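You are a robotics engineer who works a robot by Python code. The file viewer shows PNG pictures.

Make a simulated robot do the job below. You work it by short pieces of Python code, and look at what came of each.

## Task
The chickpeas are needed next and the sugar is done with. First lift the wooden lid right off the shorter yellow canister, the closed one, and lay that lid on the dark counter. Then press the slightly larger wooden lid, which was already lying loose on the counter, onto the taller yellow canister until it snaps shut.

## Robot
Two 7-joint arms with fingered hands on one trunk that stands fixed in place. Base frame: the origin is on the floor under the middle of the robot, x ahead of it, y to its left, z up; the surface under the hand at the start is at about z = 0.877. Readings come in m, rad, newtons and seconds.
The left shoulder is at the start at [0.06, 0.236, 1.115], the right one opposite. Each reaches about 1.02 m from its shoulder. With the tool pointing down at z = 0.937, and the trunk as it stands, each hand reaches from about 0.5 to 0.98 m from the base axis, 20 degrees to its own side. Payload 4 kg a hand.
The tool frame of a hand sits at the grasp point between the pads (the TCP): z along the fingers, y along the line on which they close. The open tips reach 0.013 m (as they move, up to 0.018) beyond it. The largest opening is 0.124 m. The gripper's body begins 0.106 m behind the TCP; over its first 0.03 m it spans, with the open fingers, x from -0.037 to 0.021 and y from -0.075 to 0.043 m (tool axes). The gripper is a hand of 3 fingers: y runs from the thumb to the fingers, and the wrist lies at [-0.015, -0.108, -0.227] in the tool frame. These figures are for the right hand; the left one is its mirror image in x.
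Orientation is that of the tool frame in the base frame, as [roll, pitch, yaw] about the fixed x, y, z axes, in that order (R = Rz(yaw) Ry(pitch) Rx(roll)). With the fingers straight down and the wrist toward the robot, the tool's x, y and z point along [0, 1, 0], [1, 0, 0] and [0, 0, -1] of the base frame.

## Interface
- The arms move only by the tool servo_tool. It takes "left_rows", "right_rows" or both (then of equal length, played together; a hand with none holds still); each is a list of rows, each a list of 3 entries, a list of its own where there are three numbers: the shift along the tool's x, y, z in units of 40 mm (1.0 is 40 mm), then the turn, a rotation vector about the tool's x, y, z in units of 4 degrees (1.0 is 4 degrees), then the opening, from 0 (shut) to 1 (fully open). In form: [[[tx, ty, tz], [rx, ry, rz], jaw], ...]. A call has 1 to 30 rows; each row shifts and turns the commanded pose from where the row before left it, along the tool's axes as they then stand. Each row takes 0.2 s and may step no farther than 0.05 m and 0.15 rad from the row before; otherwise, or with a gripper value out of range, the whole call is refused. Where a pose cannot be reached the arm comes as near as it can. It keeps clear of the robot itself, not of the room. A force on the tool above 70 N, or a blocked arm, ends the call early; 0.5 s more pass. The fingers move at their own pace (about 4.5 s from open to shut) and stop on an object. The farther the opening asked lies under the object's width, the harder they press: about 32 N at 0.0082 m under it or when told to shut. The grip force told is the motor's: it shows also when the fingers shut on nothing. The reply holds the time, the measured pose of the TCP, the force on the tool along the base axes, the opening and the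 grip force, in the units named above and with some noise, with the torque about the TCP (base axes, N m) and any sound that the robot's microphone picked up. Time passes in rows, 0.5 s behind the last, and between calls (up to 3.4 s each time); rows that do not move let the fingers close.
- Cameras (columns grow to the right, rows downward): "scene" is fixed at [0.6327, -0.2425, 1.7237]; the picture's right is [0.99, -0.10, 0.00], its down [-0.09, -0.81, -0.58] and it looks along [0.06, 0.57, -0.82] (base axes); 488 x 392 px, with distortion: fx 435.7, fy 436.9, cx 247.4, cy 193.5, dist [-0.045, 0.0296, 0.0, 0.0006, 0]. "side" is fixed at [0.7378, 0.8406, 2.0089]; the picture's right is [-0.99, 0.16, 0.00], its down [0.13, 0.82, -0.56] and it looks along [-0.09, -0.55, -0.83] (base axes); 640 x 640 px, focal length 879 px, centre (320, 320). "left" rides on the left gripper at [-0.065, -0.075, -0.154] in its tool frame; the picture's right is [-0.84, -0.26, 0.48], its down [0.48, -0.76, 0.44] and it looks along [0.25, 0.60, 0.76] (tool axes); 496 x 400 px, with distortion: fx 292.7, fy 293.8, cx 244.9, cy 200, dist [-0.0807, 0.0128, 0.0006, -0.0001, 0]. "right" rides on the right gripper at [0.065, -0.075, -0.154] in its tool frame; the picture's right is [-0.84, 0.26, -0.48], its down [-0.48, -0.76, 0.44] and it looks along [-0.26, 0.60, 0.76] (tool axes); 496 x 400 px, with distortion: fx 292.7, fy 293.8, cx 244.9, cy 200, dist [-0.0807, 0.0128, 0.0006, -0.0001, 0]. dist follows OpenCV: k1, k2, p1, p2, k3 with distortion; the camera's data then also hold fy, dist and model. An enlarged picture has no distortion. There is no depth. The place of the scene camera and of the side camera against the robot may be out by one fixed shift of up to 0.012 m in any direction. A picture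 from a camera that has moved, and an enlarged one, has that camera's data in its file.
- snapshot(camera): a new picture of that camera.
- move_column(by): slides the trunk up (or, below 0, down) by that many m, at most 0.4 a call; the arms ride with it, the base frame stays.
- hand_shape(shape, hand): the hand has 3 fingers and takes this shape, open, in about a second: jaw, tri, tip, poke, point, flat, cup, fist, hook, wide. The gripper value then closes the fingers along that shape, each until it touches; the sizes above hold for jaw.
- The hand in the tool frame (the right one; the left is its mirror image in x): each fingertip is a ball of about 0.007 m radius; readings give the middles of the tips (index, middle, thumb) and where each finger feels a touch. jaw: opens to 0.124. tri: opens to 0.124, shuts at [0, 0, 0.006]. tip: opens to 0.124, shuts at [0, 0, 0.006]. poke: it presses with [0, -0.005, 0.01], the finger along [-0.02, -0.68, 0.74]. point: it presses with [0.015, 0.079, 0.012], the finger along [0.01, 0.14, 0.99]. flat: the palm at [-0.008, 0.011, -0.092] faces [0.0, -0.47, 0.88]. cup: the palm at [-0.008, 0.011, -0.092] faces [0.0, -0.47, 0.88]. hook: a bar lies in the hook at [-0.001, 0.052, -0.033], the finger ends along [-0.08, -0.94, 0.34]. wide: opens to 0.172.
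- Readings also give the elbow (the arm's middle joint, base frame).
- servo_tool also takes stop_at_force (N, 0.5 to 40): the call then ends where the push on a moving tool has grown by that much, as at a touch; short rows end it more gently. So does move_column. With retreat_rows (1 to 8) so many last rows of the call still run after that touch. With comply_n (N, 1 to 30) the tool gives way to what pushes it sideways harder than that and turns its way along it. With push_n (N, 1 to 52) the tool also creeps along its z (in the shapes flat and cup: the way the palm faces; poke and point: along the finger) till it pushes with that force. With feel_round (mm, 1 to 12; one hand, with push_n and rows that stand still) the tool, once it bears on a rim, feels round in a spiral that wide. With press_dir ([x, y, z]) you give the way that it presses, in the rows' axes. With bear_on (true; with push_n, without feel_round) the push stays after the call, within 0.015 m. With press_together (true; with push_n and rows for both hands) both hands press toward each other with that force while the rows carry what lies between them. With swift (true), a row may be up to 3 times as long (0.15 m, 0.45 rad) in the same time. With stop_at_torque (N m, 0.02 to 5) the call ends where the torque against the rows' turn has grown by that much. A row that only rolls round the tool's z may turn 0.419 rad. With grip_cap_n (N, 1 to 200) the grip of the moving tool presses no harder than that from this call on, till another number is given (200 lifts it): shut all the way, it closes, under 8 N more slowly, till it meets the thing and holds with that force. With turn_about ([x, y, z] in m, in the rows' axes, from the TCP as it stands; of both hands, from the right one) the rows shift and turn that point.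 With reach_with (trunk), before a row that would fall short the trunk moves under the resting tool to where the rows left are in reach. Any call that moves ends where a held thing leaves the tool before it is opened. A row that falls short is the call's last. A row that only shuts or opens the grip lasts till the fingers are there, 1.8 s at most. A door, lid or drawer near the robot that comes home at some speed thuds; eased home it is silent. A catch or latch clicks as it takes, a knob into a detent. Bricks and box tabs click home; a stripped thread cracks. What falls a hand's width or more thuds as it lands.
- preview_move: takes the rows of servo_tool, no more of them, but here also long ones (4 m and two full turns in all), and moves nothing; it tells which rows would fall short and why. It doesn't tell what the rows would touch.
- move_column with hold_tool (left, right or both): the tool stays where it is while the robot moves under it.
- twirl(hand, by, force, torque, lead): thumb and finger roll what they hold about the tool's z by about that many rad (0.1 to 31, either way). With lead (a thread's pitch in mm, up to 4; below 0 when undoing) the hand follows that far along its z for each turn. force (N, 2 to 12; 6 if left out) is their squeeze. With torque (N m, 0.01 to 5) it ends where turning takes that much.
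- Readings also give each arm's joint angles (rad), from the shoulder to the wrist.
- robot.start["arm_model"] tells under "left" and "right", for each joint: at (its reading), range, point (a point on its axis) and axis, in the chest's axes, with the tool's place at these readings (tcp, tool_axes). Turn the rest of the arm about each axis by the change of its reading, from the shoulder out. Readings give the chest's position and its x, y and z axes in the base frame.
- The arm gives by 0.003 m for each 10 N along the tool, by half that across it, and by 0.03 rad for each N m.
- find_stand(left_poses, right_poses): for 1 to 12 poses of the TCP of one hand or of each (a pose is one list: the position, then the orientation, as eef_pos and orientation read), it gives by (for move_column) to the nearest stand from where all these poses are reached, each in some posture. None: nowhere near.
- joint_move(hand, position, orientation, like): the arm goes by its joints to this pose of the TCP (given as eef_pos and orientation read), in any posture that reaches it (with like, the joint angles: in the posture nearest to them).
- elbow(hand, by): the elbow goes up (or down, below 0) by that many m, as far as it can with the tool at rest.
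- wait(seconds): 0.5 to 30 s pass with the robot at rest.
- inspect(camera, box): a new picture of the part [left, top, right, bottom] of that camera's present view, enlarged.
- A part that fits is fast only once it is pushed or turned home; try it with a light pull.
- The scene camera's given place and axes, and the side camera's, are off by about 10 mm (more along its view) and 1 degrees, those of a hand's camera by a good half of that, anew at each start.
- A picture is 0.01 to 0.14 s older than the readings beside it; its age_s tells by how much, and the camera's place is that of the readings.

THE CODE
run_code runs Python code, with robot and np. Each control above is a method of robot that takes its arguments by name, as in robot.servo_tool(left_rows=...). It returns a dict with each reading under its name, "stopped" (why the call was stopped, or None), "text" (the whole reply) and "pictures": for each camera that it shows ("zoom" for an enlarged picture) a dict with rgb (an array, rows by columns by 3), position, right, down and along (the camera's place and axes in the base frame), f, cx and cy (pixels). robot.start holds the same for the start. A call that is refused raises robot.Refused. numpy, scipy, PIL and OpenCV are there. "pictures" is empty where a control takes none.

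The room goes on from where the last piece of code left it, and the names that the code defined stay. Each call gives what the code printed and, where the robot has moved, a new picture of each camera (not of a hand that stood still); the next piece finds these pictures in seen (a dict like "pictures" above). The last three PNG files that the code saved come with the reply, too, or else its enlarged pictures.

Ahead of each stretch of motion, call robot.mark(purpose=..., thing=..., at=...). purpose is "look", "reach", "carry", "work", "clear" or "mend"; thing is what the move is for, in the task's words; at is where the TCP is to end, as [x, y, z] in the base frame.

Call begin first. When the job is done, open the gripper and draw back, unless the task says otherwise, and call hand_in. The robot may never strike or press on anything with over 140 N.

Request:
begin()

```text
The code runs in /workdir/runs/start0.
t: 0.0
left_eef_pos: [0.4693, 0.3771, 1.2271]
left_orientation: [-3.139, -0.001, 1.573]
left_contact_force: [0.3, 0.9, 0.7]
left_ft_torque: [0.02, -0.02, 0.02]
left_gripper_width: 0.1238
left_finger_force: 0.0
left_shape: jaw
left_fingertips: [[-0.0078, 0.0693, 0.0045], [0.0081, 0.0693, 0.0051], [-0.0001, -0.0696, 0.0025]]
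left_joint angles: [0.218, -0.279, 0.089, 2.011, -0.264, 0.73, -0.106]
left_elbow: [-0.0082, 0.3516, 1.493]
right_eef_pos: [0.605, -0.0635, 1.1324]
right_orientation: [-3.14, -0.001, 1.572]
right_contact_force: [-0.7, 0.4, 0.2]
right_ft_torque: [0.02, -0.02, -0.01]
right_gripper_width: 0.1235
right_finger_force: 0.1
right_shape: jaw
right_fingertips: [[0.0076, 0.0692, 0.0051], [-0.0092, 0.0685, 0.0055], [-0.0001, -0.0689, 0.0022]]
right_joint angles: [-1.119, 0.443, -0.801, 1.857, -0.456, 0.515, 0.677]
right_elbow: [0.1708, -0.1994, 1.496]
trunk travel left (down, up): [-0.478, 0.112]
chest position: [0.001, 0.0005, 1.1152]
chest axes: [[1.0, 0.0, -0.0011], [0.0, 1.0, -0.0007], [0.0011, 0.0007, 1.0]]
at 0 s; pictures: scene, right, left, side
```

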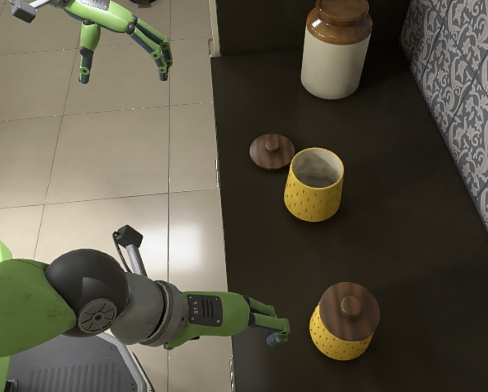

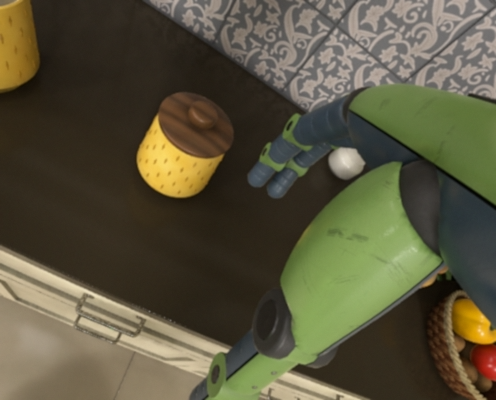

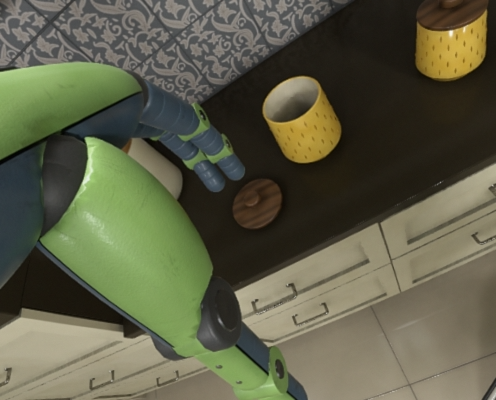

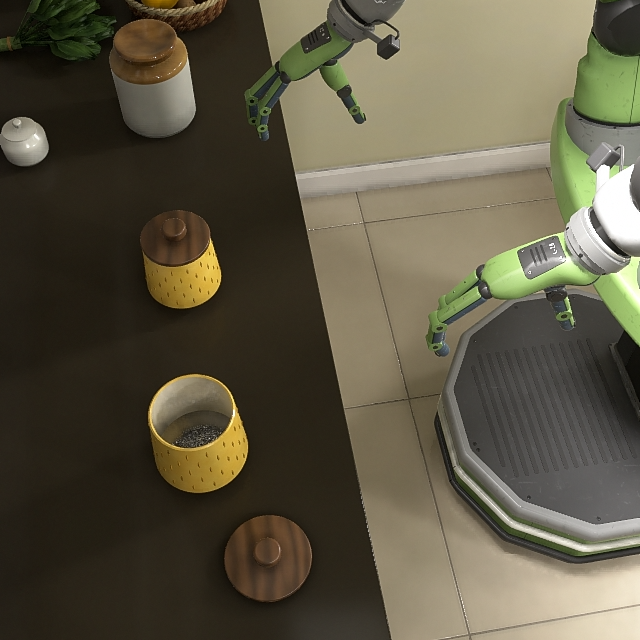

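```python
import numpy as np, json
from PIL import Image
s=robot.start
print(s.keys())
for k,v in s['pictures'].items():
    print(k,{a:(b if a!='rgb' else b.shape) for a,b in v.items()})
print(s['arm_model'])
Z={}
def zoom(cam,box,name):
    r=robot.inspect(camera=cam,box=box)
    p=r['pictures']['zoom'] if 'zoom' in r['pictures'] else list(r['pictures'].values())[0]
    Z[name]=p
    Image.fromarray(p['rgb']).save(name+'.png')
    print(name,{a:(b if a!='rgb' else b.shape) for a,b in p.items()})
    return p
zoom('side',[120,195,240,315],'s_short')
zoom('side',[135,365,265,495],'s_tall')
zoom('side',[210,500,330,620],'s_lid')
```

```text
dict_keys(['stopped', 'text', 't', 'left_eef_pos', 'left_orientation', 'left_contact_force', 'left_ft_torque', 'left_gripper_width', 'left_finger_force', 'left_shape', 'left_fingertips', 'left_joint angles', 'left_elbow', 'right_eef_pos', 'right_orientation', 'right_contact_force', 'right_ft_torque', 'right_gripper_width', 'right_finger_force', 'right_shape', 'right_fingertips', 'right_joint angles', 'right_elbow', 'trunk travel left (down, up)', 'chest position', 'chest axes', 'pictures', 'arm_model'])
scene {'position': array([ 0.6327, -0.2425,  1.7237]), 'right': array([ 0.9945, -0.1046,  0.    ]), 'down': array([-0.0855, -0.8136, -0.5751]), 'along': array([ 0.0601,  0.572 , -0.8181]), 'f': 435.7, 'cx': 247.4, 'cy': 193.5, 'fy': 436.9, 'dist': array([-0.045 ,  0.0296,  0.    ,  0.0006,  0.    ]), 'model': 'radial', 'age_s': 0.109, 'rgb': (392, 488, 3)}
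right {'position': array([5.293e-01, 1.000e-04, 1.287e+00]), 'right': array([ 0.2569, -0.8368,  0.4836]), 'down': array([-0.7597, -0.4841, -0.434 ]), 'along': array([ 0.5974, -0.2558, -0.7601]), 'f': 292.7, 'cx': 244.9, 'cy': 200.0, 'fy': 293.8, 'dist': array([-0.0807,  0.0128,  0.0006, -0.0001,  0.    ]), 'model': 'radial', 'age_s': 0.046, 'rgb': (400, 496, 3)}
left {'position': array([0.3954, 0.3118, 1.3813]), 'right': array([-0.2576, -0.8369, -0.483 ]), 'down': array([-0.7597,  0.4842, -0.4339]), 'along': array([ 0.597 ,  0.2552, -0.7605]), 'f': 292.7, 'cx': 244.9, 'cy': 200.0, 'fy': 293.8, 'dist': array([-0.0807,  0.0128,  0.0006, -0.0001,  0.    ]), 'model': 'radial', 'age_s': 0.046, 'rgb': (400, 496, 3)}
side {'position': array([0.7378, 0.8406, 2.0089]), 'right': array([-0.9875,  0.1576,  0.    ]), 'down': array([ 0.1305,  0.8181, -0.5601]), 'along': array([-0.0882, -0.5531, -0.8285]), 'f': 879.2, 'cx': 320.0, 'cy': 320.0, 'age_s': 0.051, 'rgb': (640, 640, 3)}
{'left': {'at': [0.21817, -0.2796, 0.08988, 2.00992, -0.26354, 0.73007, -0.10629], 'range': [[-2.25147, 2.25147], [-1.46608, 2.05949], [-2.56563, 2.56563], [0.03491, 2.56563], [-2.86234, 2.86234], [-2.00713, 2.00713], [-3.00197, 3.00197]], 'point': [[0.0589, 0.1759, -0.1612], [0.0587, 0.2348, 0.0005], [0.0265, 0.2673, 0.1106], [-0.0113, 0.3513, 0.3762], [0.1113, 0.3729, 0.3895], [0.3583, 0.3908, 0.3402], [0.4005, 0.3908, 0.2844]], 'axis': [[-0.0011, 0.3422, 0.9396], [-0.2161, 0.9173, -0.3344], [0.2705, -0.2728, -0.9233], [-0.131, 0.9397, -0.316], [-0.9783, -0.0708, 0.1949], [-0.0846, 0.9944, -0.0632], [-0.6027, -0.0005, 0.798]], 'slides': [False, False, False, False, False, False, False], 'tcp': [0.4662, 0.3759, 0.1136], 'tool_axes': [[0.0001, 1.0, 0.0007], [1.0, -0.0001, 0.0011], [0.0011, 0.0007, -1.0]]}, 'right':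 {'at': [-1.11806, 0.44401, -0.80023, 1.8572, -0.45536, 0.51522, 0.67736], 'range': [[-2.25147, 2.25147], [-1.46608, 2.05949], [-2.56563, 2.56563], [0.03491, 2.56563], [-2.86234, 2.86234], [-2.00713, 2.00713], [-3.00197, 3.00197]], 'point': [[0.0589, -0.1773, -0.1614], [0.0587, -0.2364, 0.0002], [0.081, -0.2301, 0.1172], [0.1692, -0.2022, 0.3826], [0.2851, -0.1596, 0.3624], [0.4948, -0.0811, 0.2456], [0.537, -0.081, 0.1897]], 'axis': [[0.0011, 0.3436, -0.9391], [-0.8994, 0.4108, 0.1493], [0.1868, 0.0524, 0.981], [-0.3429, 0.9393, 0.0151], [0.8304, 0.3106, -0.4626], [-0.5011, 0.7793, -0.3763], [0.6026, 0.0021, -0.7981]], 'slides': [False, False, False, False, False, False, False], 'tcp': [0.6026, -0.0655, 0.019], 'tool_axes': [[-0.0011, 1.0, 0.0018], [1.0, 0.0011, 0.001], [0.001, 0.0018, -1.0]]}}
s_short {'position': array([0.7378, 0.8406, 2.0089]), 'right': array([-0.9875,  0.1576,  0.    ]), 'down': array([ 0.1305,  0.8181, -0.5601]), 'along': array([-0.0882, -0.5531, -0.8285]), 'f': 4689.0, 'cx': 1066.7, 'cy': 666.7, 'age_s': 0.051, 'rgb': (640, 640, 3)}
s_tall {'position': array([0.7378, 0.8406, 2.0089]), 'right': array([-0.9875,  0.1576,  0.    ]), 'down': array([ 0.1305,  0.8181, -0.5601]), 'along': array([-0.0882, -0.5531, -0.8285]), 'f': 4328.3, 'cx': 910.8, 'cy': -221.5, 'age_s': 0.051, 'rgb': (640, 640, 3)}
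s_lid {'position': array([0.7378, 0.8406, 2.0089]), 'right': array([-0.9875,  0.1576,  0.    ]), 'down': array([ 0.1305,  0.8181, -0.5601]), 'along': array([-0.0882, -0.5531, -0.8285]), 'f': 4689.0, 'cx': 586.7, 'cy': -960.0, 'age_s': 0.051, 'rgb': (640, 640, 3)}
at 0 s; pictures: s_short.png, s_tall.png, s_lid.png
```

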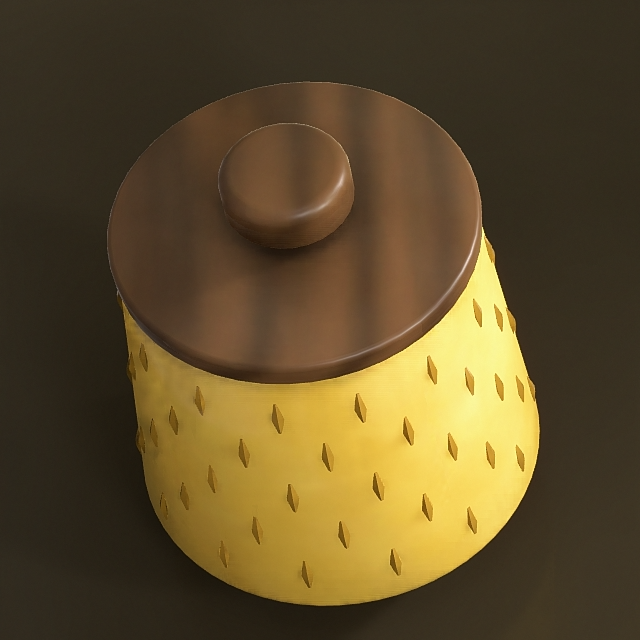

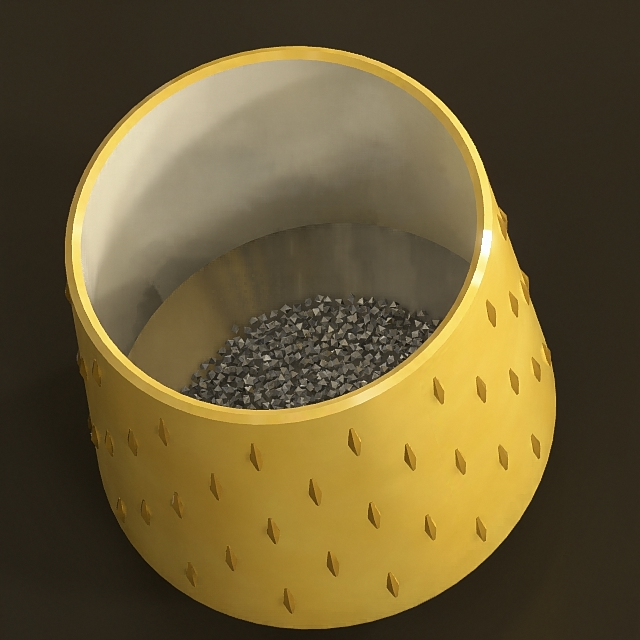

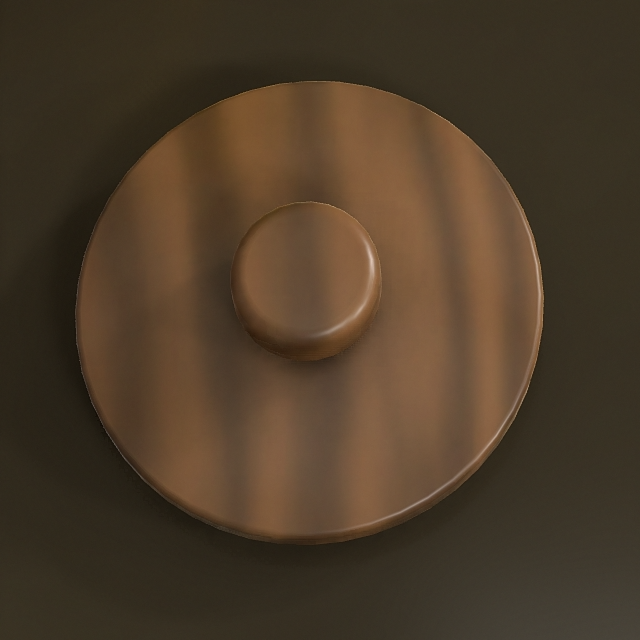

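```python
zoom('scene',[300,275,390,365],'c_short')
zoom('scene',[270,140,360,230],'c_tall')
zoom('scene',[237,117,307,187],'c_lid')
```

```text
c_short {'position': array([ 0.6327, -0.2425,  1.7237]), 'right': array([ 0.9945, -0.1046,  0.    ]), 'down': array([-0.0855, -0.8136, -0.5751]), 'along': array([ 0.0601,  0.572 , -0.8181]), 'f': 1870.1, 'cx': -178.0, 'cy': -349.5, 'age_s': 0.109, 'rgb': (392, 488, 3)}
c_tall {'position': array([ 0.6327, -0.2425,  1.7237]), 'right': array([ 0.9945, -0.1046,  0.    ]), 'down': array([-0.0855, -0.8136, -0.5751]), 'along': array([ 0.0601,  0.572 , -0.8181]), 'f': 1895.8, 'cx': -51.1, 'cy': 232.7, 'age_s': 0.109, 'rgb': (392, 488, 3)}
c_lid {'position': array([ 0.6327, -0.2425,  1.7237]), 'right': array([ 0.9945, -0.1046,  0.    ]), 'down': array([-0.0855, -0.8136, -0.5751]), 'along': array([ 0.0601,  0.572 , -0.8181]), 'f': 2438.8, 'cx': 106.0, 'cy': 427.7, 'age_s': 0.109, 'rgb': (392, 488, 3)}
at 0 s; pictures: c_short.png, c_tall.png, c_lid.png
```

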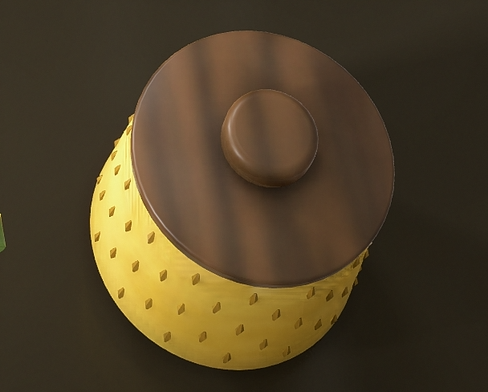

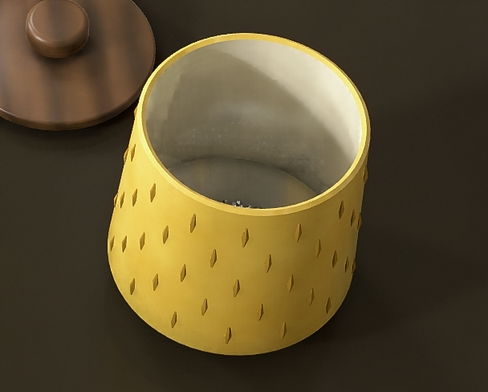

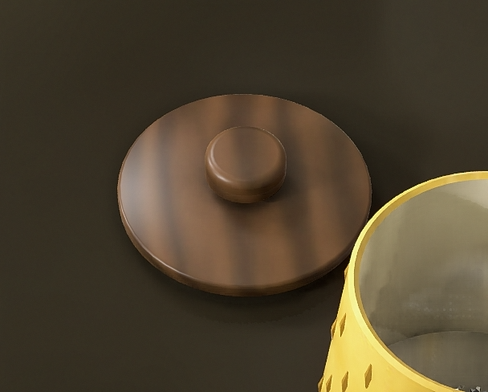

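```python
zoom('right',[125,85,245,205],'r_short')
zoom('left',[250,65,355,170],'l_tall')
zoom('left',[220,165,300,245],'l_lid')
```

```text
r_short {'position': array([5.293e-01, 1.000e-04, 1.287e+00]), 'right': array([ 0.2569, -0.8368,  0.4836]), 'down': array([-0.7597, -0.4841, -0.434 ]), 'along': array([ 0.5974, -0.2558, -0.7601]), 'f': 939.6, 'cx': 445.3, 'cy': 377.9, 'age_s': 0.046, 'rgb': (394, 496, 3)}
l_tall {'position': array([0.3954, 0.3118, 1.3813]), 'right': array([-0.2576, -0.8369, -0.483 ]), 'down': array([-0.7597,  0.4842, -0.4339]), 'along': array([ 0.597 ,  0.2552, -0.7605]), 'f': 1061.7, 'cx': 33.0, 'cy': 502.7, 'age_s': 0.046, 'rgb': (394, 496, 3)}
l_lid {'position': array([0.3954, 0.3118, 1.3813]), 'right': array([-0.2576, -0.8369, -0.483 ]), 'down': array([-0.7597,  0.4842, -0.4339]), 'along': array([ 0.597 ,  0.2552, -0.7605]), 'f': 1442.4, 'cx': 173.1, 'cy': 172.3, 'age_s': 0.046, 'rgb': (394, 496, 3)}
at 0 s; pictures: r_short.png, l_tall.png, l_lid.png
```

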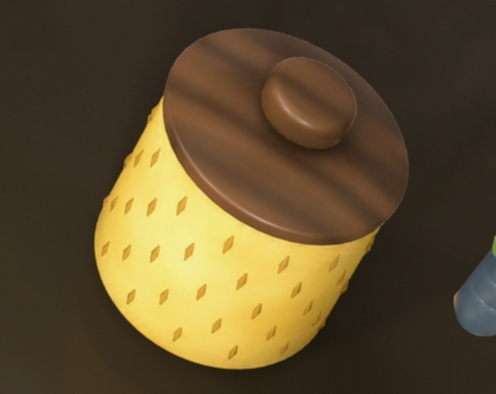

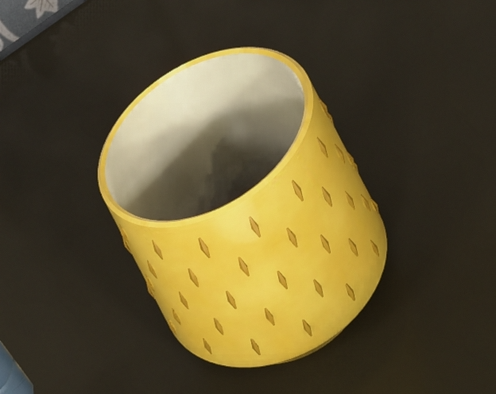

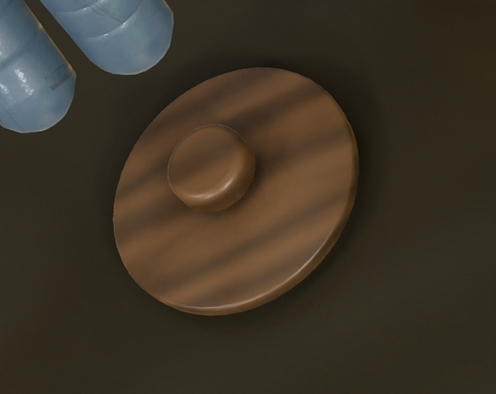

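```python
import cv2
from scipy.optimize import least_squares
from scipy.spatial.transform import Rotation as Rot
def ray(p,u,v):
    fy=p.get('fy',p['f'])
    x=(u-p['cx'])/p['f']; y=(v-p['cy'])/fy
    if 'dist' in p and p['dist'] is not None:
        K=np.array([[p['f'],0,p['cx']],[0,fy,p['cy']],[0,0,1.]])
        x,y=cv2.undistortPoints(np.array([[[u,v]]],float),K,np.array(p['dist'],float))[0,0]
    d=p['right']*x+p['down']*y+p['along']
    return np.array(p['position']),d/np.linalg.norm(d)
def proj(p,X):
    X=np.atleast_2d(X)-p['position']
    x=X@p['right']/(X@p['along']); y=X@p['down']/(X@p['along'])
    if 'dist' in p and p['dist'] is not None:
        k1,k2,p1,p2,k3=p['dist']; r2=x*x+y*y; f=1+k1*r2+k2*r2**2+k3*r2**3
        x,y=x*f+2*p1*x*y+p2*(r2+2*x*x), y*f+p1*(r2+2*y*y)+2*p2*x*y
    return np.c_[x*p['f']+p['cx'],y*p.get('fy',p['f'])+p['cy']]
def tri(obs):
    A=np.zeros((3,3));b=np.zeros(3);rs=[]
    for p,u,v in obs:
        o,d=ray(p,u,v);M=np.eye(3)-np.outer(d,d);A+=M;b+=M@o;rs.append((o,M))
    X=np.linalg.solve(A,b)
    return X.round(4),[round(float(np.linalg.norm(M@(X-o))),4) for o,M in rs]
def onz(p,u,v,z):
    o,d=ray(p,u,v);return (o+d*(z-o[2])/d[2])
print('short knob',tri([(Z['s_short'],284,172),(Z['c_short'],272,130),(Z['r_short'],312,91)]))
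print('tall rim',tri([(Z['s_tall'],281,234),(Z['c_tall'],252,123),(Z['l_tall'],205,136)]))
print('lid knob',tri([(Z['s_lid'],306,270),(Z['c_lid'],245,153),(Z['l_lid'],205,162)]))
for n,uv,z in [('s_short',(284,172),1.01),('c_short',(272,130),1.01),('r_short',(312,91),1.01),('s_tall',(281,234),1.0),('c_tall',(252,123),1.0),('l_tall',(205,136),1.0),('s_lid',(306,270),.91),('c_lid',(245,153),.91),('l_lid',(205,162),.91)]:
    print(n,onz(Z[n],*uv,z).round(4))
zoom('left',[400,0,496,90],'l_short')
zoom('right',[0,0,90,100],'r_tall')
```

```text
short knob (array([8.2260e-01, 3.0000e-04, 1.0344e+00]), [0.0057, 0.0081, 0.0053])
tall rim (array([0.8228, 0.2915, 1.023 ]), [0.009, 0.0096, 0.0048])
lid knob (array([0.7539, 0.4526, 0.9245]), [0.0105, 0.0127, 0.0033])
s_short [ 0.8194 -0.0237  1.01  ]
c_short [0.8378 0.0075 1.01  ]
r_short [0.8448 0.0044 1.01  ]
s_tall [0.8165 0.2836 1.    ]
c_tall [0.8393 0.3129 1.    ]
l_tall [0.848  0.2854 1.    ]
s_lid [0.7436 0.4486 0.91  ]
c_lid [0.7692 0.4679 0.91  ]
l_lid [0.7616 0.4549 0.91  ]
l_short {'position': array([0.3954, 0.3118, 1.3813]), 'right': array([-0.2576, -0.8369, -0.483 ]), 'down': array([-0.7597,  0.4842, -0.4339]), 'along': array([ 0.597 ,  0.2552, -0.7605]), 'f': 1088.4, 'cx': -534.3, 'cy': 816.5, 'age_s': 0.046, 'rgb': (394, 496, 3)}
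r_tall {'position': array([5.293e-01, 1.000e-04, 1.287e+00]), 'right': array([ 0.2569, -0.8368,  0.4836]), 'down': array([-0.7597, -0.4841, -0.434 ]), 'along': array([ 0.5974, -0.2558, -0.7601]), 'f': 995.8, 'cx': 942.5, 'cy': 744.6, 'age_s': 0.046, 'rgb': (394, 496, 3)}
at 0 s; pictures: l_short.png, r_tall.png
```

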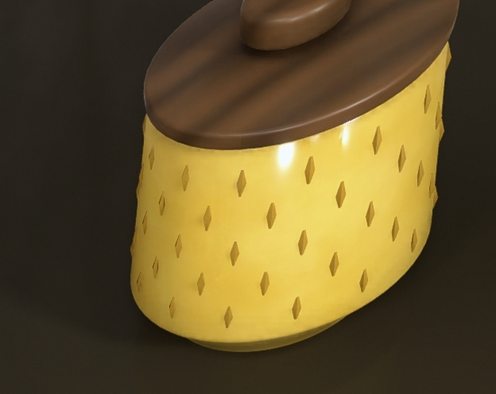

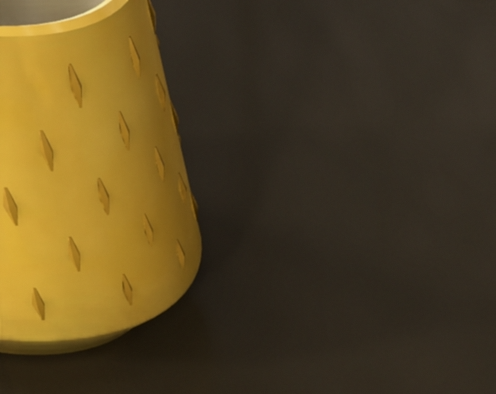

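```python
def Rm(o): return Rot.from_euler('xyz',o).as_matrix()
def tips(r,h):
    return np.array(r[h+'_eef_pos'])+np.array(r[h+'_fingertips'])@Rm(r[h+'_orientation']).T
for h in ['left','right']:
    print(h,tips(s,h))
    for c in ['scene','side','left','right']:
        print(c,proj(s['pictures'][c],tips(s,h)).round(1).tolist())
zoom('side',[230,55,380,155],'s_rt')
zoom('side',[415,270,595,370],'s_lt')
zoom('scene',[70,20,185,100],'c_lt')
for n,h in [('s_rt','right'),('s_lt','left'),('c_lt','left')]:
    print(n,proj(Z[n],tips(s,h)).round(1).tolist())
```

```text
left [[0.53860511 0.36945739 1.22241255]
 [0.53856851 0.38535794 1.22182845]
 [0.39969414 0.37684893 1.22478036]]
scene [[156.9, 77.4], [157.1, 71.7], [76.4, 79.5]]
side [[435.8, 347.5], [439.3, 360.5], [565.0, 334.7]]
left [[233.8, 184.1], [217.1, 194.9], [285.8, 397.0]]
right [[229560.3, 107732.8], [180401.5, 85230.6], [1414.1, 378.1]]
right [[ 0.67418259 -0.05581151  1.1271974 ]
 [ 0.67350217 -0.07261194  1.12678171]
 [ 0.53609675 -0.06368085  1.13030964]]
scene [[263.2, 330.2], [264.2, 342.6], [162.1, 345.6]]
side [[264.0, 143.1], [263.0, 134.9], [360.0, 126.6]]
left [[589.0, -68.8], [608.6, -80.4], [880.0, -86.1]]
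right [[253.8, 182.0], [271.3, 193.8], [203.0, 390.7]]
s_rt {'position': array([0.7378, 0.8406, 2.0089]), 'right': array([-0.9875,  0.1576,  0.    ]), 'down': array([ 0.1305,  0.8181, -0.5601]), 'along': array([-0.0882, -0.5531, -0.8285]), 'f': 3751.2, 'cx': 384.0, 'cy': 1237.3, 'age_s': 0.051, 'rgb': (640, 640, 3)}
s_lt {'position': array([0.7378, 0.8406, 2.0089]), 'right': array([-0.9875,  0.1576,  0.    ]), 'down': array([ 0.1305,  0.8181, -0.5601]), 'along': array([-0.0882, -0.5531, -0.8285]), 'f': 3126.0, 'cx': -337.8, 'cy': 320.0, 'age_s': 0.051, 'rgb': (640, 640, 3)}
c_lt {'position': array([ 0.6327, -0.2425,  1.7237]), 'right': array([ 0.9945, -0.1046,  0.    ]), 'down': array([-0.0855, -0.8136, -0.5751]), 'along': array([ 0.0601,  0.572 , -0.8181]), 'f': 1815.8, 'cx': 748.8, 'cy': 755.5, 'age_s': 0.109, 'rgb': (392, 488, 3)}
s_rt [[145.1, 482.7], [141.0, 447.5], [554.6, 412.3]]
s_lt [[73.9, 417.8], [86.2, 463.9], [533.2, 372.3]]
c_lt [[369.5, 270.4], [370.2, 246.6], [29.4, 277.4]]
at 0 s; pictures: s_rt.png, s_lt.png, c_lt.png
```

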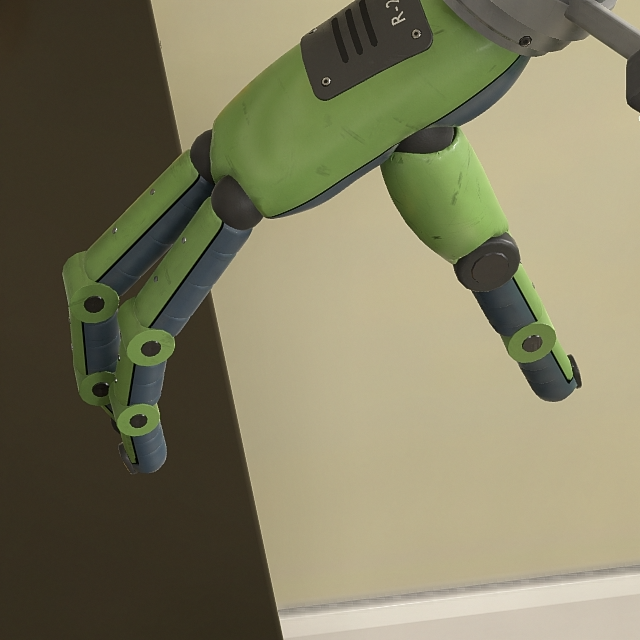

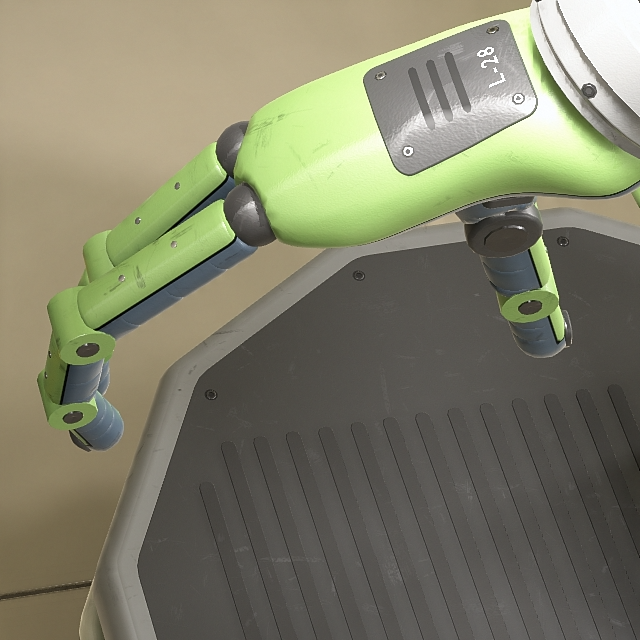

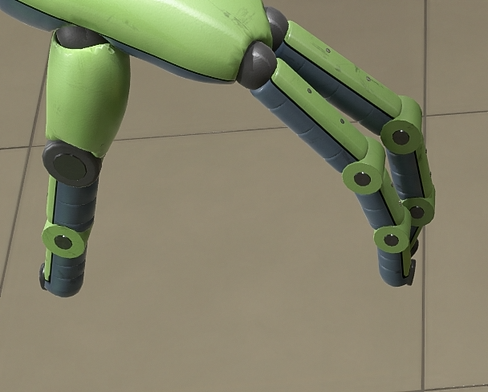

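```python
zoom('scene',[235,295,305,360],'c_rt')
zoom('right',[235,150,315,215],'r_rt')
zoom('left',[180,140,260,205],'l_lt')
for n,h in [('c_rt','right'),('r_rt','right'),('l_lt','left')]:
    print(n,proj(Z[n],tips(s,h)).round(1).tolist())
```

```text
c_rt {'position': array([ 0.6327, -0.2425,  1.7237]), 'right': array([ 0.9945, -0.1046,  0.    ]), 'down': array([-0.0855, -0.8136, -0.5751]), 'along': array([ 0.0601,  0.572 , -0.8181]), 'f': 2598.7, 'cx': 108.3, 'cy': -605.1, 'age_s': 0.109, 'rgb': (392, 488, 3)}
r_rt {'position': array([5.293e-01, 1.000e-04, 1.287e+00]), 'right': array([ 0.2569, -0.8368,  0.4836]), 'down': array([-0.7597, -0.4841, -0.434 ]), 'along': array([ 0.5974, -0.2558, -0.7601]), 'f': 1770.5, 'cx': 64.4, 'cy': 303.4, 'age_s': 0.046, 'rgb': (394, 496, 3)}
l_lt {'position': array([0.3954, 0.3118, 1.3813]), 'right': array([-0.2576, -0.8369, -0.483 ]), 'down': array([-0.7597,  0.4842, -0.4339]), 'along': array([ 0.597 ,  0.2552, -0.7605]), 'f': 1770.5, 'cx': 399.6, 'cy': 364.1, 'age_s': 0.046, 'rgb': (394, 496, 3)}
c_rt [[202.8, 211.2], [209.1, 285.8], [-404.3, 306.0]]
r_rt [[118.0, 194.7], [223.9, 265.8], [-197.8, 1493.0]]
l_lt [[332.3, 268.5], [231.5, 333.1], [656.5, 1595.9]]
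at 0 s; pictures: c_rt.png, r_rt.png, l_lt.png
```

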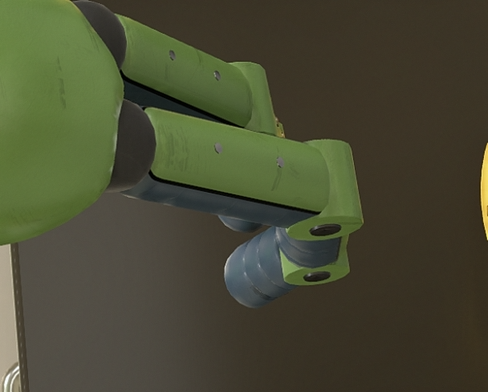

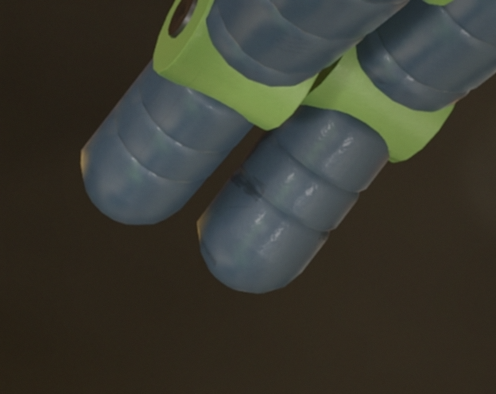

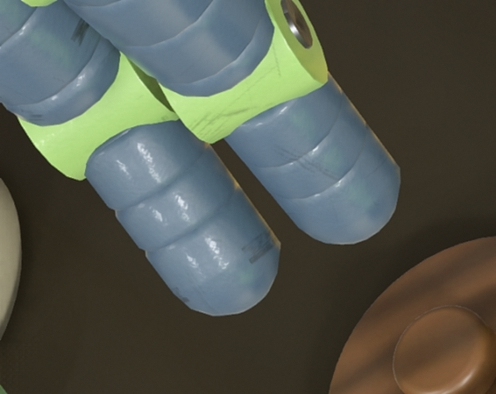

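```python
from scipy.ndimage import map_coordinates, gaussian_filter
from scipy.interpolate import splprep, splev
def edge_pts(p,poly,n=60,w=5,closed=True,sig=0.8):
    im=gaussian_filter(p['rgb'].astype(float),(sig,sig,0))
    P=np.array(poly,float)
    if closed: P=np.vstack([P,P[:1]])
    tck,_=splprep(P.T,s=0,per=closed,k=min(3,len(P)-1))
    t=np.linspace(0,1,n,endpoint=not closed)
    Q=np.array(splev(t,tck)).T; D=np.array(splev(t,tck,der=1)).T
    N=np.c_[D[:,1],-D[:,0]];N/=np.linalg.norm(N,axis=1)[:,None]
    ss=np.arange(-w,w+.01,.25);out=[]
    for q,nn in zip(Q,N):
        L=q+ss[:,None]*nn
        v=np.stack([map_coordinates(im[...,c],[L[:,1],L[:,0]],order=1,mode='nearest') for c in range(3)],1)
        g=np.linalg.norm(np.gradient(gaussian_filter(v,(2,0)),axis=0),axis=1)*np.exp(-(ss/w)**2*.7)
        out.append(L[np.argmax(g)])
    return np.array(out)
E={}
E['s_short','slid']=edge_pts(Z['s_short'],[(305,82),(400,101),(462,155),(482,222),(462,295),(390,358),(280,383),(180,360),(122,300),(108,240),(135,165),(210,105)])
E['s_short','sknob']=edge_pts(Z['s_short'],[(286,123),(330,137),(352,175),(352,208),(326,238),(285,249),(243,235),(221,200),(222,163),(248,134)],n=30,w=3)
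E['s_lid','llid']=edge_pts(Z['s_lid'],[(315,81),(430,110),(515,190),(544,300),(518,415),(430,510),(305,544),(185,513),(100,425),(76,320),(105,205),(195,113)])
E['s_lid','lknob']=edge_pts(Z['s_lid'],[(306,202),(355,219),(381,268),(374,315),(345,350),(306,361),(262,345),(234,302),(235,255),(262,216)],n=30,w=3)
E['s_tall','rim_in']=edge_pts(Z['s_tall'],[(290,59),(390,82),(458,148),(477,225),(455,305),(380,378),(260,409),(160,383),(97,316),(81,245),(108,160),(190,83)])
E['c_short','slid']=edge_pts(Z['c_short'],[(245,31),(320,52),(375,105),(394,170),(378,232),(335,274),(272,288),(200,265),(150,215),(131,148),(146,85),(190,44)])
E['c_short','sknob']=edge_pts(Z['c_short'],[(266,89),(300,101),(318,135),(310,168),(274,187),(240,174),(221,140),(232,104)],n=30,w=3)
E['c_tall','rim_in']=edge_pts(Z['c_tall'],[(245,39),(310,55),(352,92),(362,135),(342,180),(300,203),(255,208),(195,191),(153,155),(142,113),(160,73),(200,47)],w=4)
E['c_lid','llid']=edge_pts(Z['c_lid'],[(335,266),(295,288),(245,296),(185,286),(135,247),(118,195),(133,145),(180,107),(240,94),(305,107),(352,142),(371,195)],closed=False)
E['c_lid','lknob']=edge_pts(Z['c_lid'],[(245,126),(274,136),(287,162),(280,188),(246,203),(215,191),(204,163),(215,137)],n=30,w=3)
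E['r_short','slid']=edge_pts(Z['r_short'],[(240,28),(310,43),(370,85),(403,138),(407,185),(380,227),(315,245),(245,226),(190,178),(165,122),(168,72),(197,39)])
E['r_short','sknob']=edge_pts(Z['r_short'],[(298,57),(335,70),(356,103),(347,133),(315,149),(280,136),(262,103),(272,70)],n=30,w=3)
E['l_tall','rim_in']=edge_pts(Z['l_tall'],[(245,53),(288,65),(305,100),(290,148),(240,196),(165,220),(122,208),(105,175),(120,130),(175,76)],w=4)
E['l_lid','llid']=edge_pts(Z['l_lid'],[(262,68),(320,86),(352,130),(358,180),(335,245),(280,296),(212,316),(150,296),(118,250),(115,200),(140,138),(195,86)])
E['l_lid','lknob']=edge_pts(Z['l_lid'],[(216,124),(243,137),(255,165),(243,196),(210,212),(180,200),(167,172),(182,139)],n=30,w=3)
E['l_short','slid']=edge_pts(Z['l_short'],[(210,3),(170,38),(147,75),(145,110),(165,137),(220,150),(300,140),(380,105),(435,62),(457,20)],closed=False,n=40)
def sheet(names,extra=None,fn='sheet.png',cols=3,sz=(500,420)):
    ims=[]
    for n in names:
        im=Z[n]['rgb'].copy()
        for (a,b),P in E.items():
            if a==n:
                for q in P: cv2.circle(im,tuple(np.round(q).astype(int)),1,(0,255,255),-1)
        if extra: extra(n,im)
        k=min(sz[0]/im.shape[1],sz[1]/im.shape[0]); im=cv2.resize(im,None,fx=k,fy=k,interpolation=cv2.INTER_AREA)
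        c=np.zeros((sz[1],sz[0],3),np.uint8);c[:im.shape[0],:im.shape[1]]=im[:sz[1],:sz[0]];ims.append(c)
    while len(ims)%cols: ims.append(np.zeros_like(ims[0]))
    Image.fromarray(np.vstack([np.hstack(ims[i:i+cols]) for i in range(0,len(ims),cols)])).save(fn)
sheet(['s_short','s_lid','s_tall','c_short','c_tall','c_lid','r_short','l_tall','l_lid','l_short'],cols=4)
for c,uv in [('side',(260,0)),('side',(385,640)),('scene',(210,60)),('scene',(233,390)),('right',(0,247)),('right',(190,345)),('left',(496,165))]:
    print(c,onz(s['pictures'][c],*uv,0.877).round(3))
print('jar',onz(s['pictures']['side'],160,105,0.877),'pot',onz(s['pictures']['side'],27,152,0.877))
```

```text
side [ 0.614 -0.721  0.877]
side [0.613 0.573 0.877]
scene [0.633 0.854 0.877]
scene [ 0.623 -0.08   0.877]
right [0.608 0.132 0.877]
right [ 0.592 -0.13   0.877]
left [0.597 0.061 0.877]
jar [ 0.83534712 -0.43911326  0.877     ] pot [ 1.07660616 -0.35479485  0.877     ]
at 0 s; pictures: sheet.png
```

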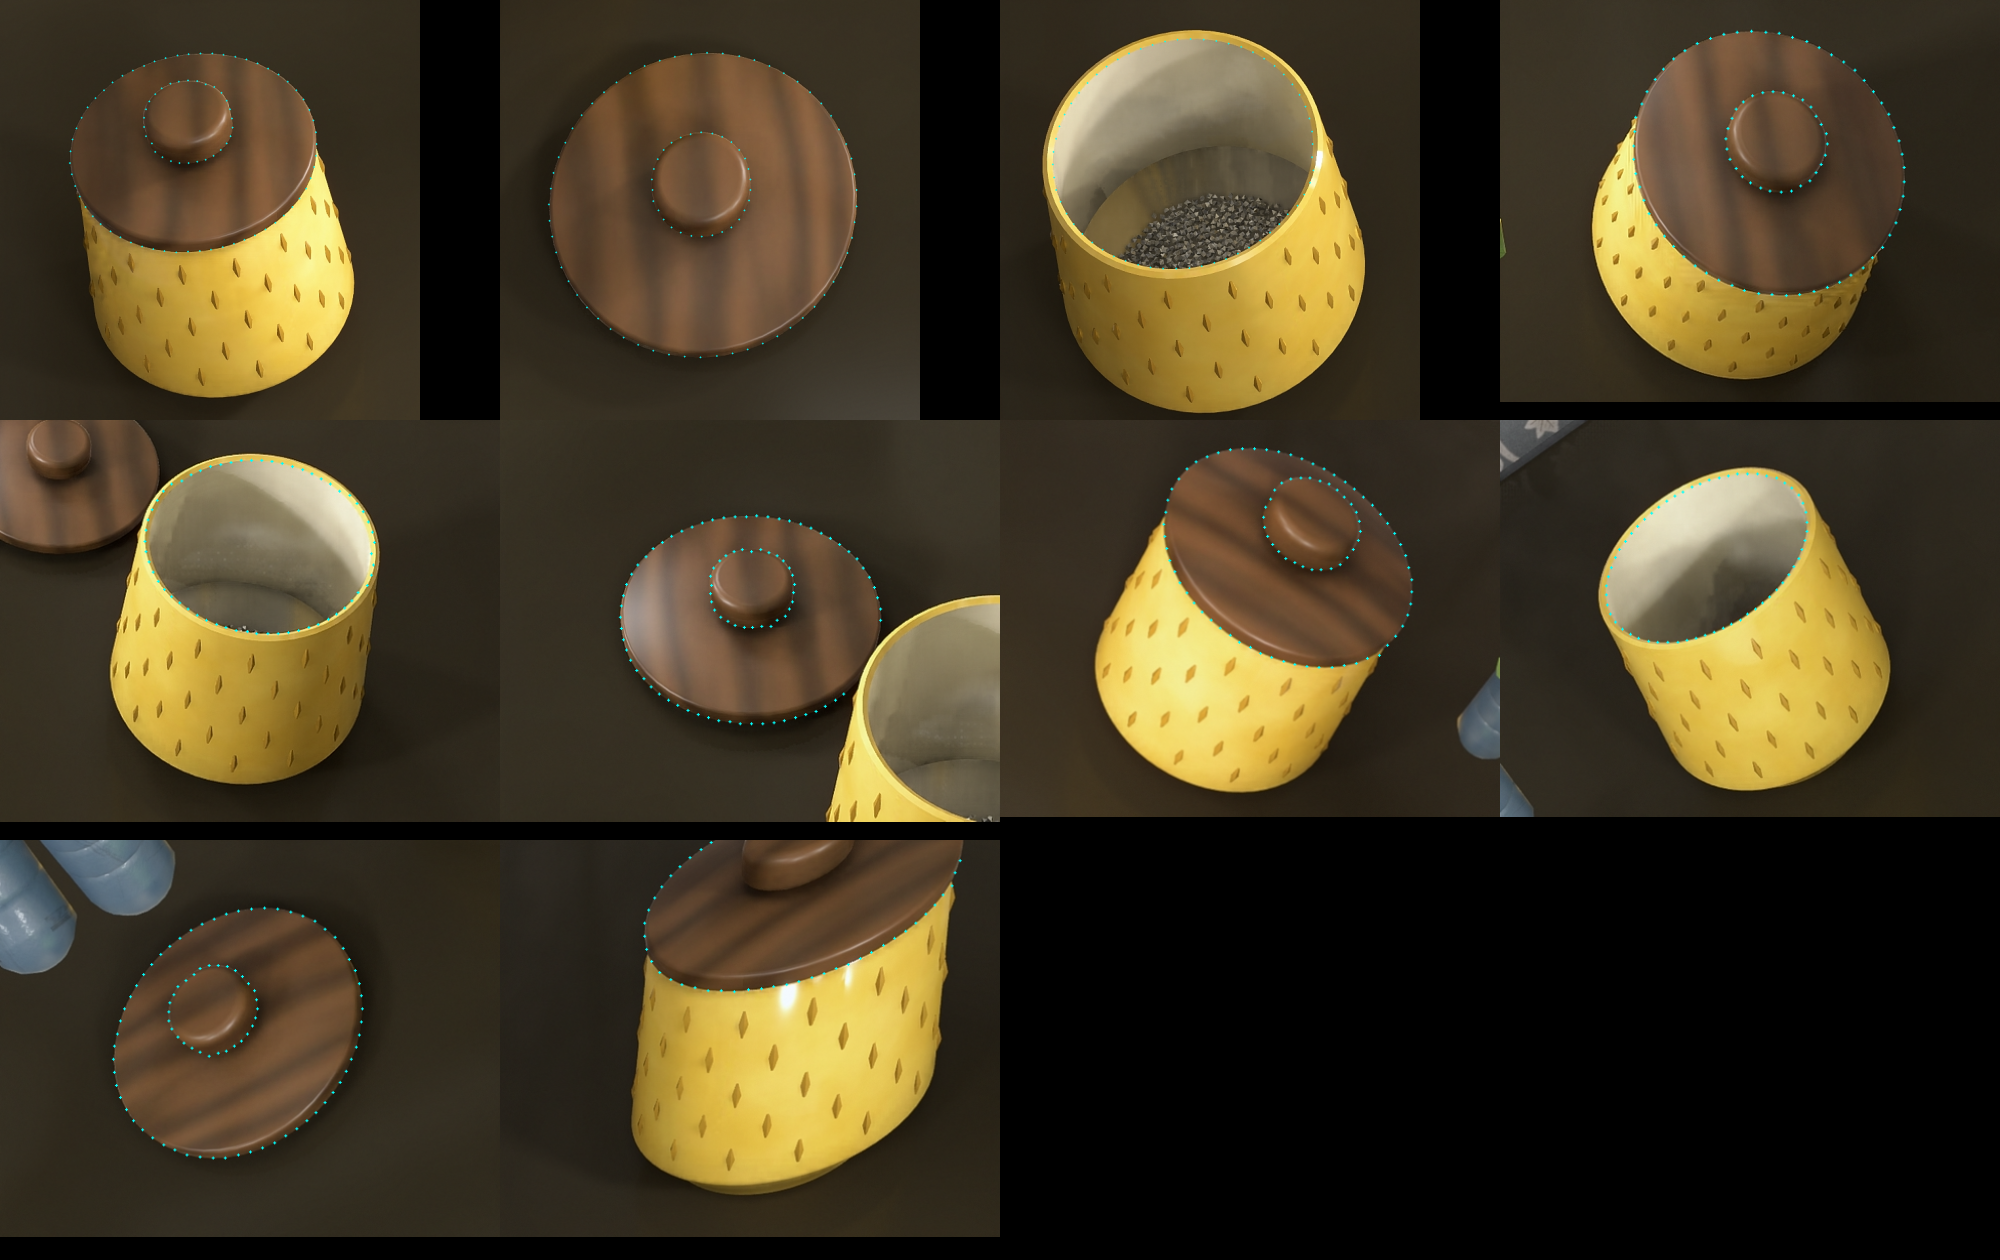

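```python
CAM={'s':'side','c':'scene','r':'right','l':'left'}
def corr(p,c):
    Rc=np.c_[p['right'],p['down'],p['along']]
    U,_,Vt=np.linalg.svd(Rc);Rc=U@Vt
    R2=Rc@Rot.from_rotvec(c[3:]).as_matrix()
    q=dict(p);q['position']=p['position']+Rc@c[:3];q['right'],q['down'],q['along']=R2.T
    return q
TH=np.linspace(0,2*np.pi,120,endpoint=False)
CIR=np.c_[np.cos(TH),np.sin(TH),0*TH]
def circles(c,prof,R=np.eye(3)):
    return np.vstack([np.array(c)+(CIR*r+[0,0,z])@R.T for r,z in prof])
def hull_res(P2,Q):
    H=P2[cv2.convexHull(P2.astype(np.float32),returnPoints=False)[:,0]]
    D=np.roll(H,-1,0)-H;L=np.linalg.norm(D,axis=1);ok=L>1e-6
    N=np.c_[D[:,1],-D[:,0]][ok]/L[ok,None];H=H[ok]
    if np.mean(np.sum(N*(H-H.mean(0)),1))<0:N=-N
    return (Q@N.T-np.sum(N*H,1)).max(1)
def lidprof(R,t): return [(R-.0015,0),(R-.0004,-.0005),(R,-.0015),(R,-t)]
def knobprof(r,h,t,b):
    a=np.linspace(0,np.pi/2,4)
    return [(r-b+b*np.sin(x),h-b+b*np.cos(x)) for x in a]+[(r-b+b*np.sin(x),h-t+b-b*np.cos(x)) for x in a]
P0=dict(side=np.zeros(6),scene=np.zeros(6),right=np.zeros(6),left=np.zeros(6),
  sc=np.array([.822,0,1.012]),sl=np.array([.052,.008]),sk=np.array([.017,.022,.014,.004]),
  lc=np.array([.754,.453,.90]),ll=np.array([.057,.008]),lk=np.array([.018,.022,.014,.004]),
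  tc=np.array([.823,.29,1.02]),tr=np.array([.052]),tipoff=np.zeros(2))
def model(P,o):
    if o=='slid': return circles(P['sc'],lidprof(*P['sl']))
    if o=='sknob': return circles(P['sc'],knobprof(*P['sk']))
    if o=='llid': return circles(P['lc'],lidprof(*P['ll']))
    if o=='lknob': return circles(P['lc'],knobprof(*P['lk']))
    if o=='rim_in': return circles(P['tc'],[(P['tr'][0],0)])
TL,TR=tips(s,'left'),tips(s,'right')
PT=[('s_rt',TR[0],(147,455),0),('s_rt',TR[2],(553,381),1),('s_lt',TL[1],(101,428),0),('s_lt',TL[2],(542,335),1),
    ('c_lt',TL[0],(396,270),0),('c_lt',TL[2],(64,279),1),('c_rt',TR[1],(253,277),0),
    ('r_rt',TR[0],(136,171),0),('r_rt',TR[1],(254,238),0),('l_lt',TL[0],(346,190),0),('l_lt',TL[1],(222,259),0)]
def pack(P): return np.concatenate([P[k] for k in P0])
def unpack(x):
    P={};i=0
    for k in P0: P[k]=x[i:i+len(P0[k])];i+=len(P0[k])
    return P
def resid(x,verbose=False):
    P=unpack(x);out=[]
    for (n,o),Q in E.items():
        q=corr(Z[n],P[CAM[n[0]]]); r=hull_res(proj(q,model(P,o)),Q)
        if verbose: print(n,o,np.sqrt(np.mean(r**2)).round(2))
        out.append(r/2.0)
    for n,X,uv,k in PT:
        q=corr(Z[n],P[CAM[n[0]]]);X=X+[0,0,P['tipoff'][k]]; r=(proj(q,X)[0]-uv)*np.linalg.norm(X-q['position'])/q['f']
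        if verbose: print(n,(r*1000).round(1))
        out.append(r/.0008)
    for c in ['side','scene']: out.append(P[c]/np.array([.008,.008,.012,.012,.012,.012]))
    for c in ['left','right']: out.append(P[c]/np.array([.004,.004,.006,.007,.007,.007]))
    out.append(P['tipoff']/.001)
    out.append([(P['sk'][3]-.004)/.001,(P['lk'][3]-.004)/.001])
    return np.concatenate(out)
def solve(P):
    sol=least_squares(resid,pack(P),loss='soft_l1',x_scale=.01,diff_step=None,max_nfev=60)
    P=unpack(sol.x);sd=unpack(np.sqrt(np.diag(np.linalg.pinv(sol.jac.T@sol.jac))))
    resid(sol.x,True)
    for k in P: print(k,P[k].round(4),'+-',(sd[k]*1000).round(1))
    return P
np.set_printoptions(suppress=True,linewidth=160)
P=solve(P0)
```

```text
s_short slid 0.41
s_short sknob 0.91
s_lid llid 0.43
s_lid lknob 0.72
s_tall rim_in 1.31
c_short slid 0.44
c_short sknob 0.58
c_tall rim_in 2.25
c_lid llid 0.26
c_lid lknob 0.79
r_short slid 0.44
r_short sknob 0.28
l_tall rim_in 0.26
l_lid llid 0.3
l_lid lknob 0.75
l_short slid 0.55
s_rt [-0.7  0. ]
s_rt [0.1 0.3]
s_lt [-0.9  0.3]
s_lt [ 0.  -0.1]
c_lt [ 0.2 -0.4]
c_lt [-1.6  0.4]
c_rt [-0.5 -0.1]
r_rt [ 0.3 -0.3]
r_rt [-0.5  0.7]
l_lt [-0.9 -0.1]
l_lt [ 1. -0.]
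side [-0.0089  0.0074 -0.0017 -0.0018  0.0059  0.0074] +- [2.8 2.2 2.3 1.9 2.5 1.8]
scene [ 0.0049 -0.0003 -0.0004 -0.0034 -0.0222  0.0063] +- [1.8 1.9 1.4 2.4 2.3 1.7]
right [-0.0019  0.0022  0.0119 -0.0005 -0.0008  0.002 ] +- [1.3 1.3 1.5 4.6 3.8 5.4]
left [-0.0007  0.008   0.0142 -0.0023 -0.0024 -0.006 ] +- [1.2 0.9 1.  2.3 2.3 1.6]
sc [0.8195 0.0001 1.005 ] +- [0.7 0.6 1.3]
sl [0.0512 0.0068] +- [0.1 0.4]
sk [0.0179 0.0227 0.0157 0.0042] +- [0.1 0.7 1.3 0.9]
lc [0.7497 0.4595 0.8938] +- [0.9 0.9 1.6]
ll [0.0566 0.0067] +- [0.2 0.6]
lk [0.018  0.0222 0.0149 0.0036] +- [0.1 0.8 1.5 1. ]
tc [0.8197 0.2995 1.0151] +- [0.8 0.6 1.2]
tr [0.051] +- [0.1]
tipoff [0.0001 0.0003] +- [0.8 0.9]
at 0 s; pictures: none, as the robot has not moved
```

```python
from scipy.spatial.transform import Slerp
last=dict(s)
def upd(r,h=None):
    global last
    last={**last,**{k:v for k,v in r.items() if k!='pictures'}}
    print(r['text'] if h is None else '\n'.join(l for l in r['text'].split('\n') if not l.startswith(('left_' if h=='right' else 'right_','chest axes'))))
    return r
def pose(h): return np.array(last[h+'_eef_pos']),Rm(last[h+'_orientation'])
def Rdown(yaw_deg=0): return Rm([np.pi,0,np.pi/2+np.radians(yaw_deg)])
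def bez(C,t):
    C=[np.array(c,float) for c in C]
    while len(C)>1: C=[a*(1-t)+b*t for a,b in zip(C[:-1],C[1:])]
    return C[0]
def path_rows(h,ctrl,R1,jaw,n,start=None):
    p0,R0=pose(h) if start is None else start
    if R1 is None:R1=R0
    pts=np.array([bez([p0]+list(ctrl),t) for t in np.linspace(0,1,400)])
    L=np.r_[0,np.cumsum(np.linalg.norm(np.diff(pts,axis=0),axis=1))]
    sl=Slerp([0,1],Rot.from_matrix([R0,R1]));rows=[];p,R=p0,R0
    for i in range(1,n+1):
        u=(1-np.cos(np.pi*i/n))/2
        q=np.array([np.interp(u*L[-1],L,pts[:,k]) for k in range(3)]);Rn=sl(u).as_matrix()
        j=jaw(i/n) if callable(jaw) else jaw
        rows.append([(R.T@(q-p)/.04).tolist(),(np.degrees(Rot.from_matrix(R.T@Rn).as_rotvec())/4).tolist(),float(j)])
        p,R=q,Rn
    return rows
rows=path_rows('right',[[.79,-.009,1.125],[.8195,0,1.068]],Rdown(0),0.064/.124,12)
print(robot.preview_move(right_rows=rows+[[[0,0,1.0],[0,0,0],.5]])['text'])
o=[np.pi,0,np.pi/2]
print(robot.find_stand(right_poses=[[.8195,0,1.028]+o,[.8195,0,1.08]+o,[.76,-.17,.917]+o],left_poses=[[.75,.46,.917]+o,[.82,.3,1.045]+o,[.82,.3,1.1]+o]))
```

```text
every row is in reach
right fingertips at the last pose, as now bent (base frame): [[0.887, 0.007, 1.024], [0.887, -0.01, 1.024], [0.749, -0.001, 1.027]]
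{'stopped': None, 'text': 'by: 0.1', 'by': 0.1, 'pictures': {}}
at 0 s; pictures: scene, side
```

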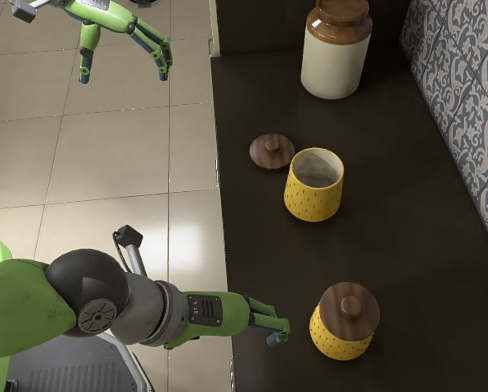

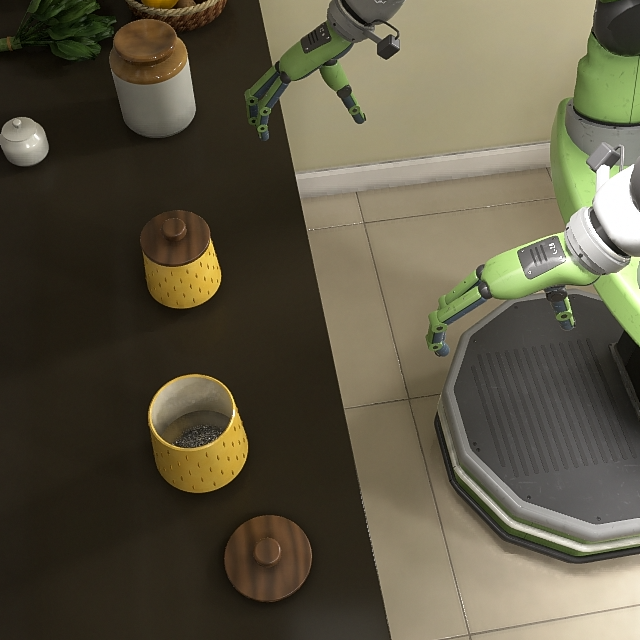

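```python
for h,p in [('right',[.8195,0,1.028]),('right',[.8195,0,1.08]),('right',[.76,-.17,.917]),('right',[.82,-.17,.917]),('left',[.75,.46,.917]),('left',[.82,.3,1.045]),('left',[.82,.3,1.1])]:
    print(h,p,robot.find_stand(**{h+'_poses':[p+o]})['text'])
def longrows(h,pts,R=None):
    p,R0=pose(h);out=[]
    for q in pts:
        Rn=R0 if R is None else R
        out.append([(R0.T@(np.array(q)-p)/.04).tolist(),(np.degrees(Rot.from_matrix(R0.T@Rn).as_rotvec())/4).tolist(),.5]);p=np.array(q);R0=Rn
    return out
print(robot.preview_move(right_rows=longrows('right',[[.8195,0,1.07],[.8195,0,1.028],[.8195,0,1.08],[.78,-.17,1.05],[.78,-.17,.915]]))['text'])
print(robot.preview_move(left_rows=longrows('left',[[.75,.46,.97],[.75,.46,.915],[.75,.46,1.08],[.82,.3,1.09],[.82,.3,1.04]]))['text'])
```

```text
right [0.8195, 0, 1.028] by: 0.1
right [0.8195, 0, 1.08] by: 0.1
right [0.76, -0.17, 0.917] by: 0.0
right [0.82, -0.17, 0.917] by: 0.0
left [0.75, 0.46, 0.917] by: 0.0
left [0.82, 0.3, 1.045] by: 0.1
left [0.82, 0.3, 1.1] by: 0.1
every row is in reach
right fingertips at the last pose, as now bent (base frame): [[0.848, -0.163, 0.911], [0.848, -0.18, 0.911], [0.71, -0.171, 0.914]]
every row is in reach
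left fingertips at the last pose, as now bent (base frame): [[0.887, 0.291, 1.036], [0.887, 0.308, 1.036], [0.749, 0.299, 1.039]]
at 0 s; pictures: scene, side
```

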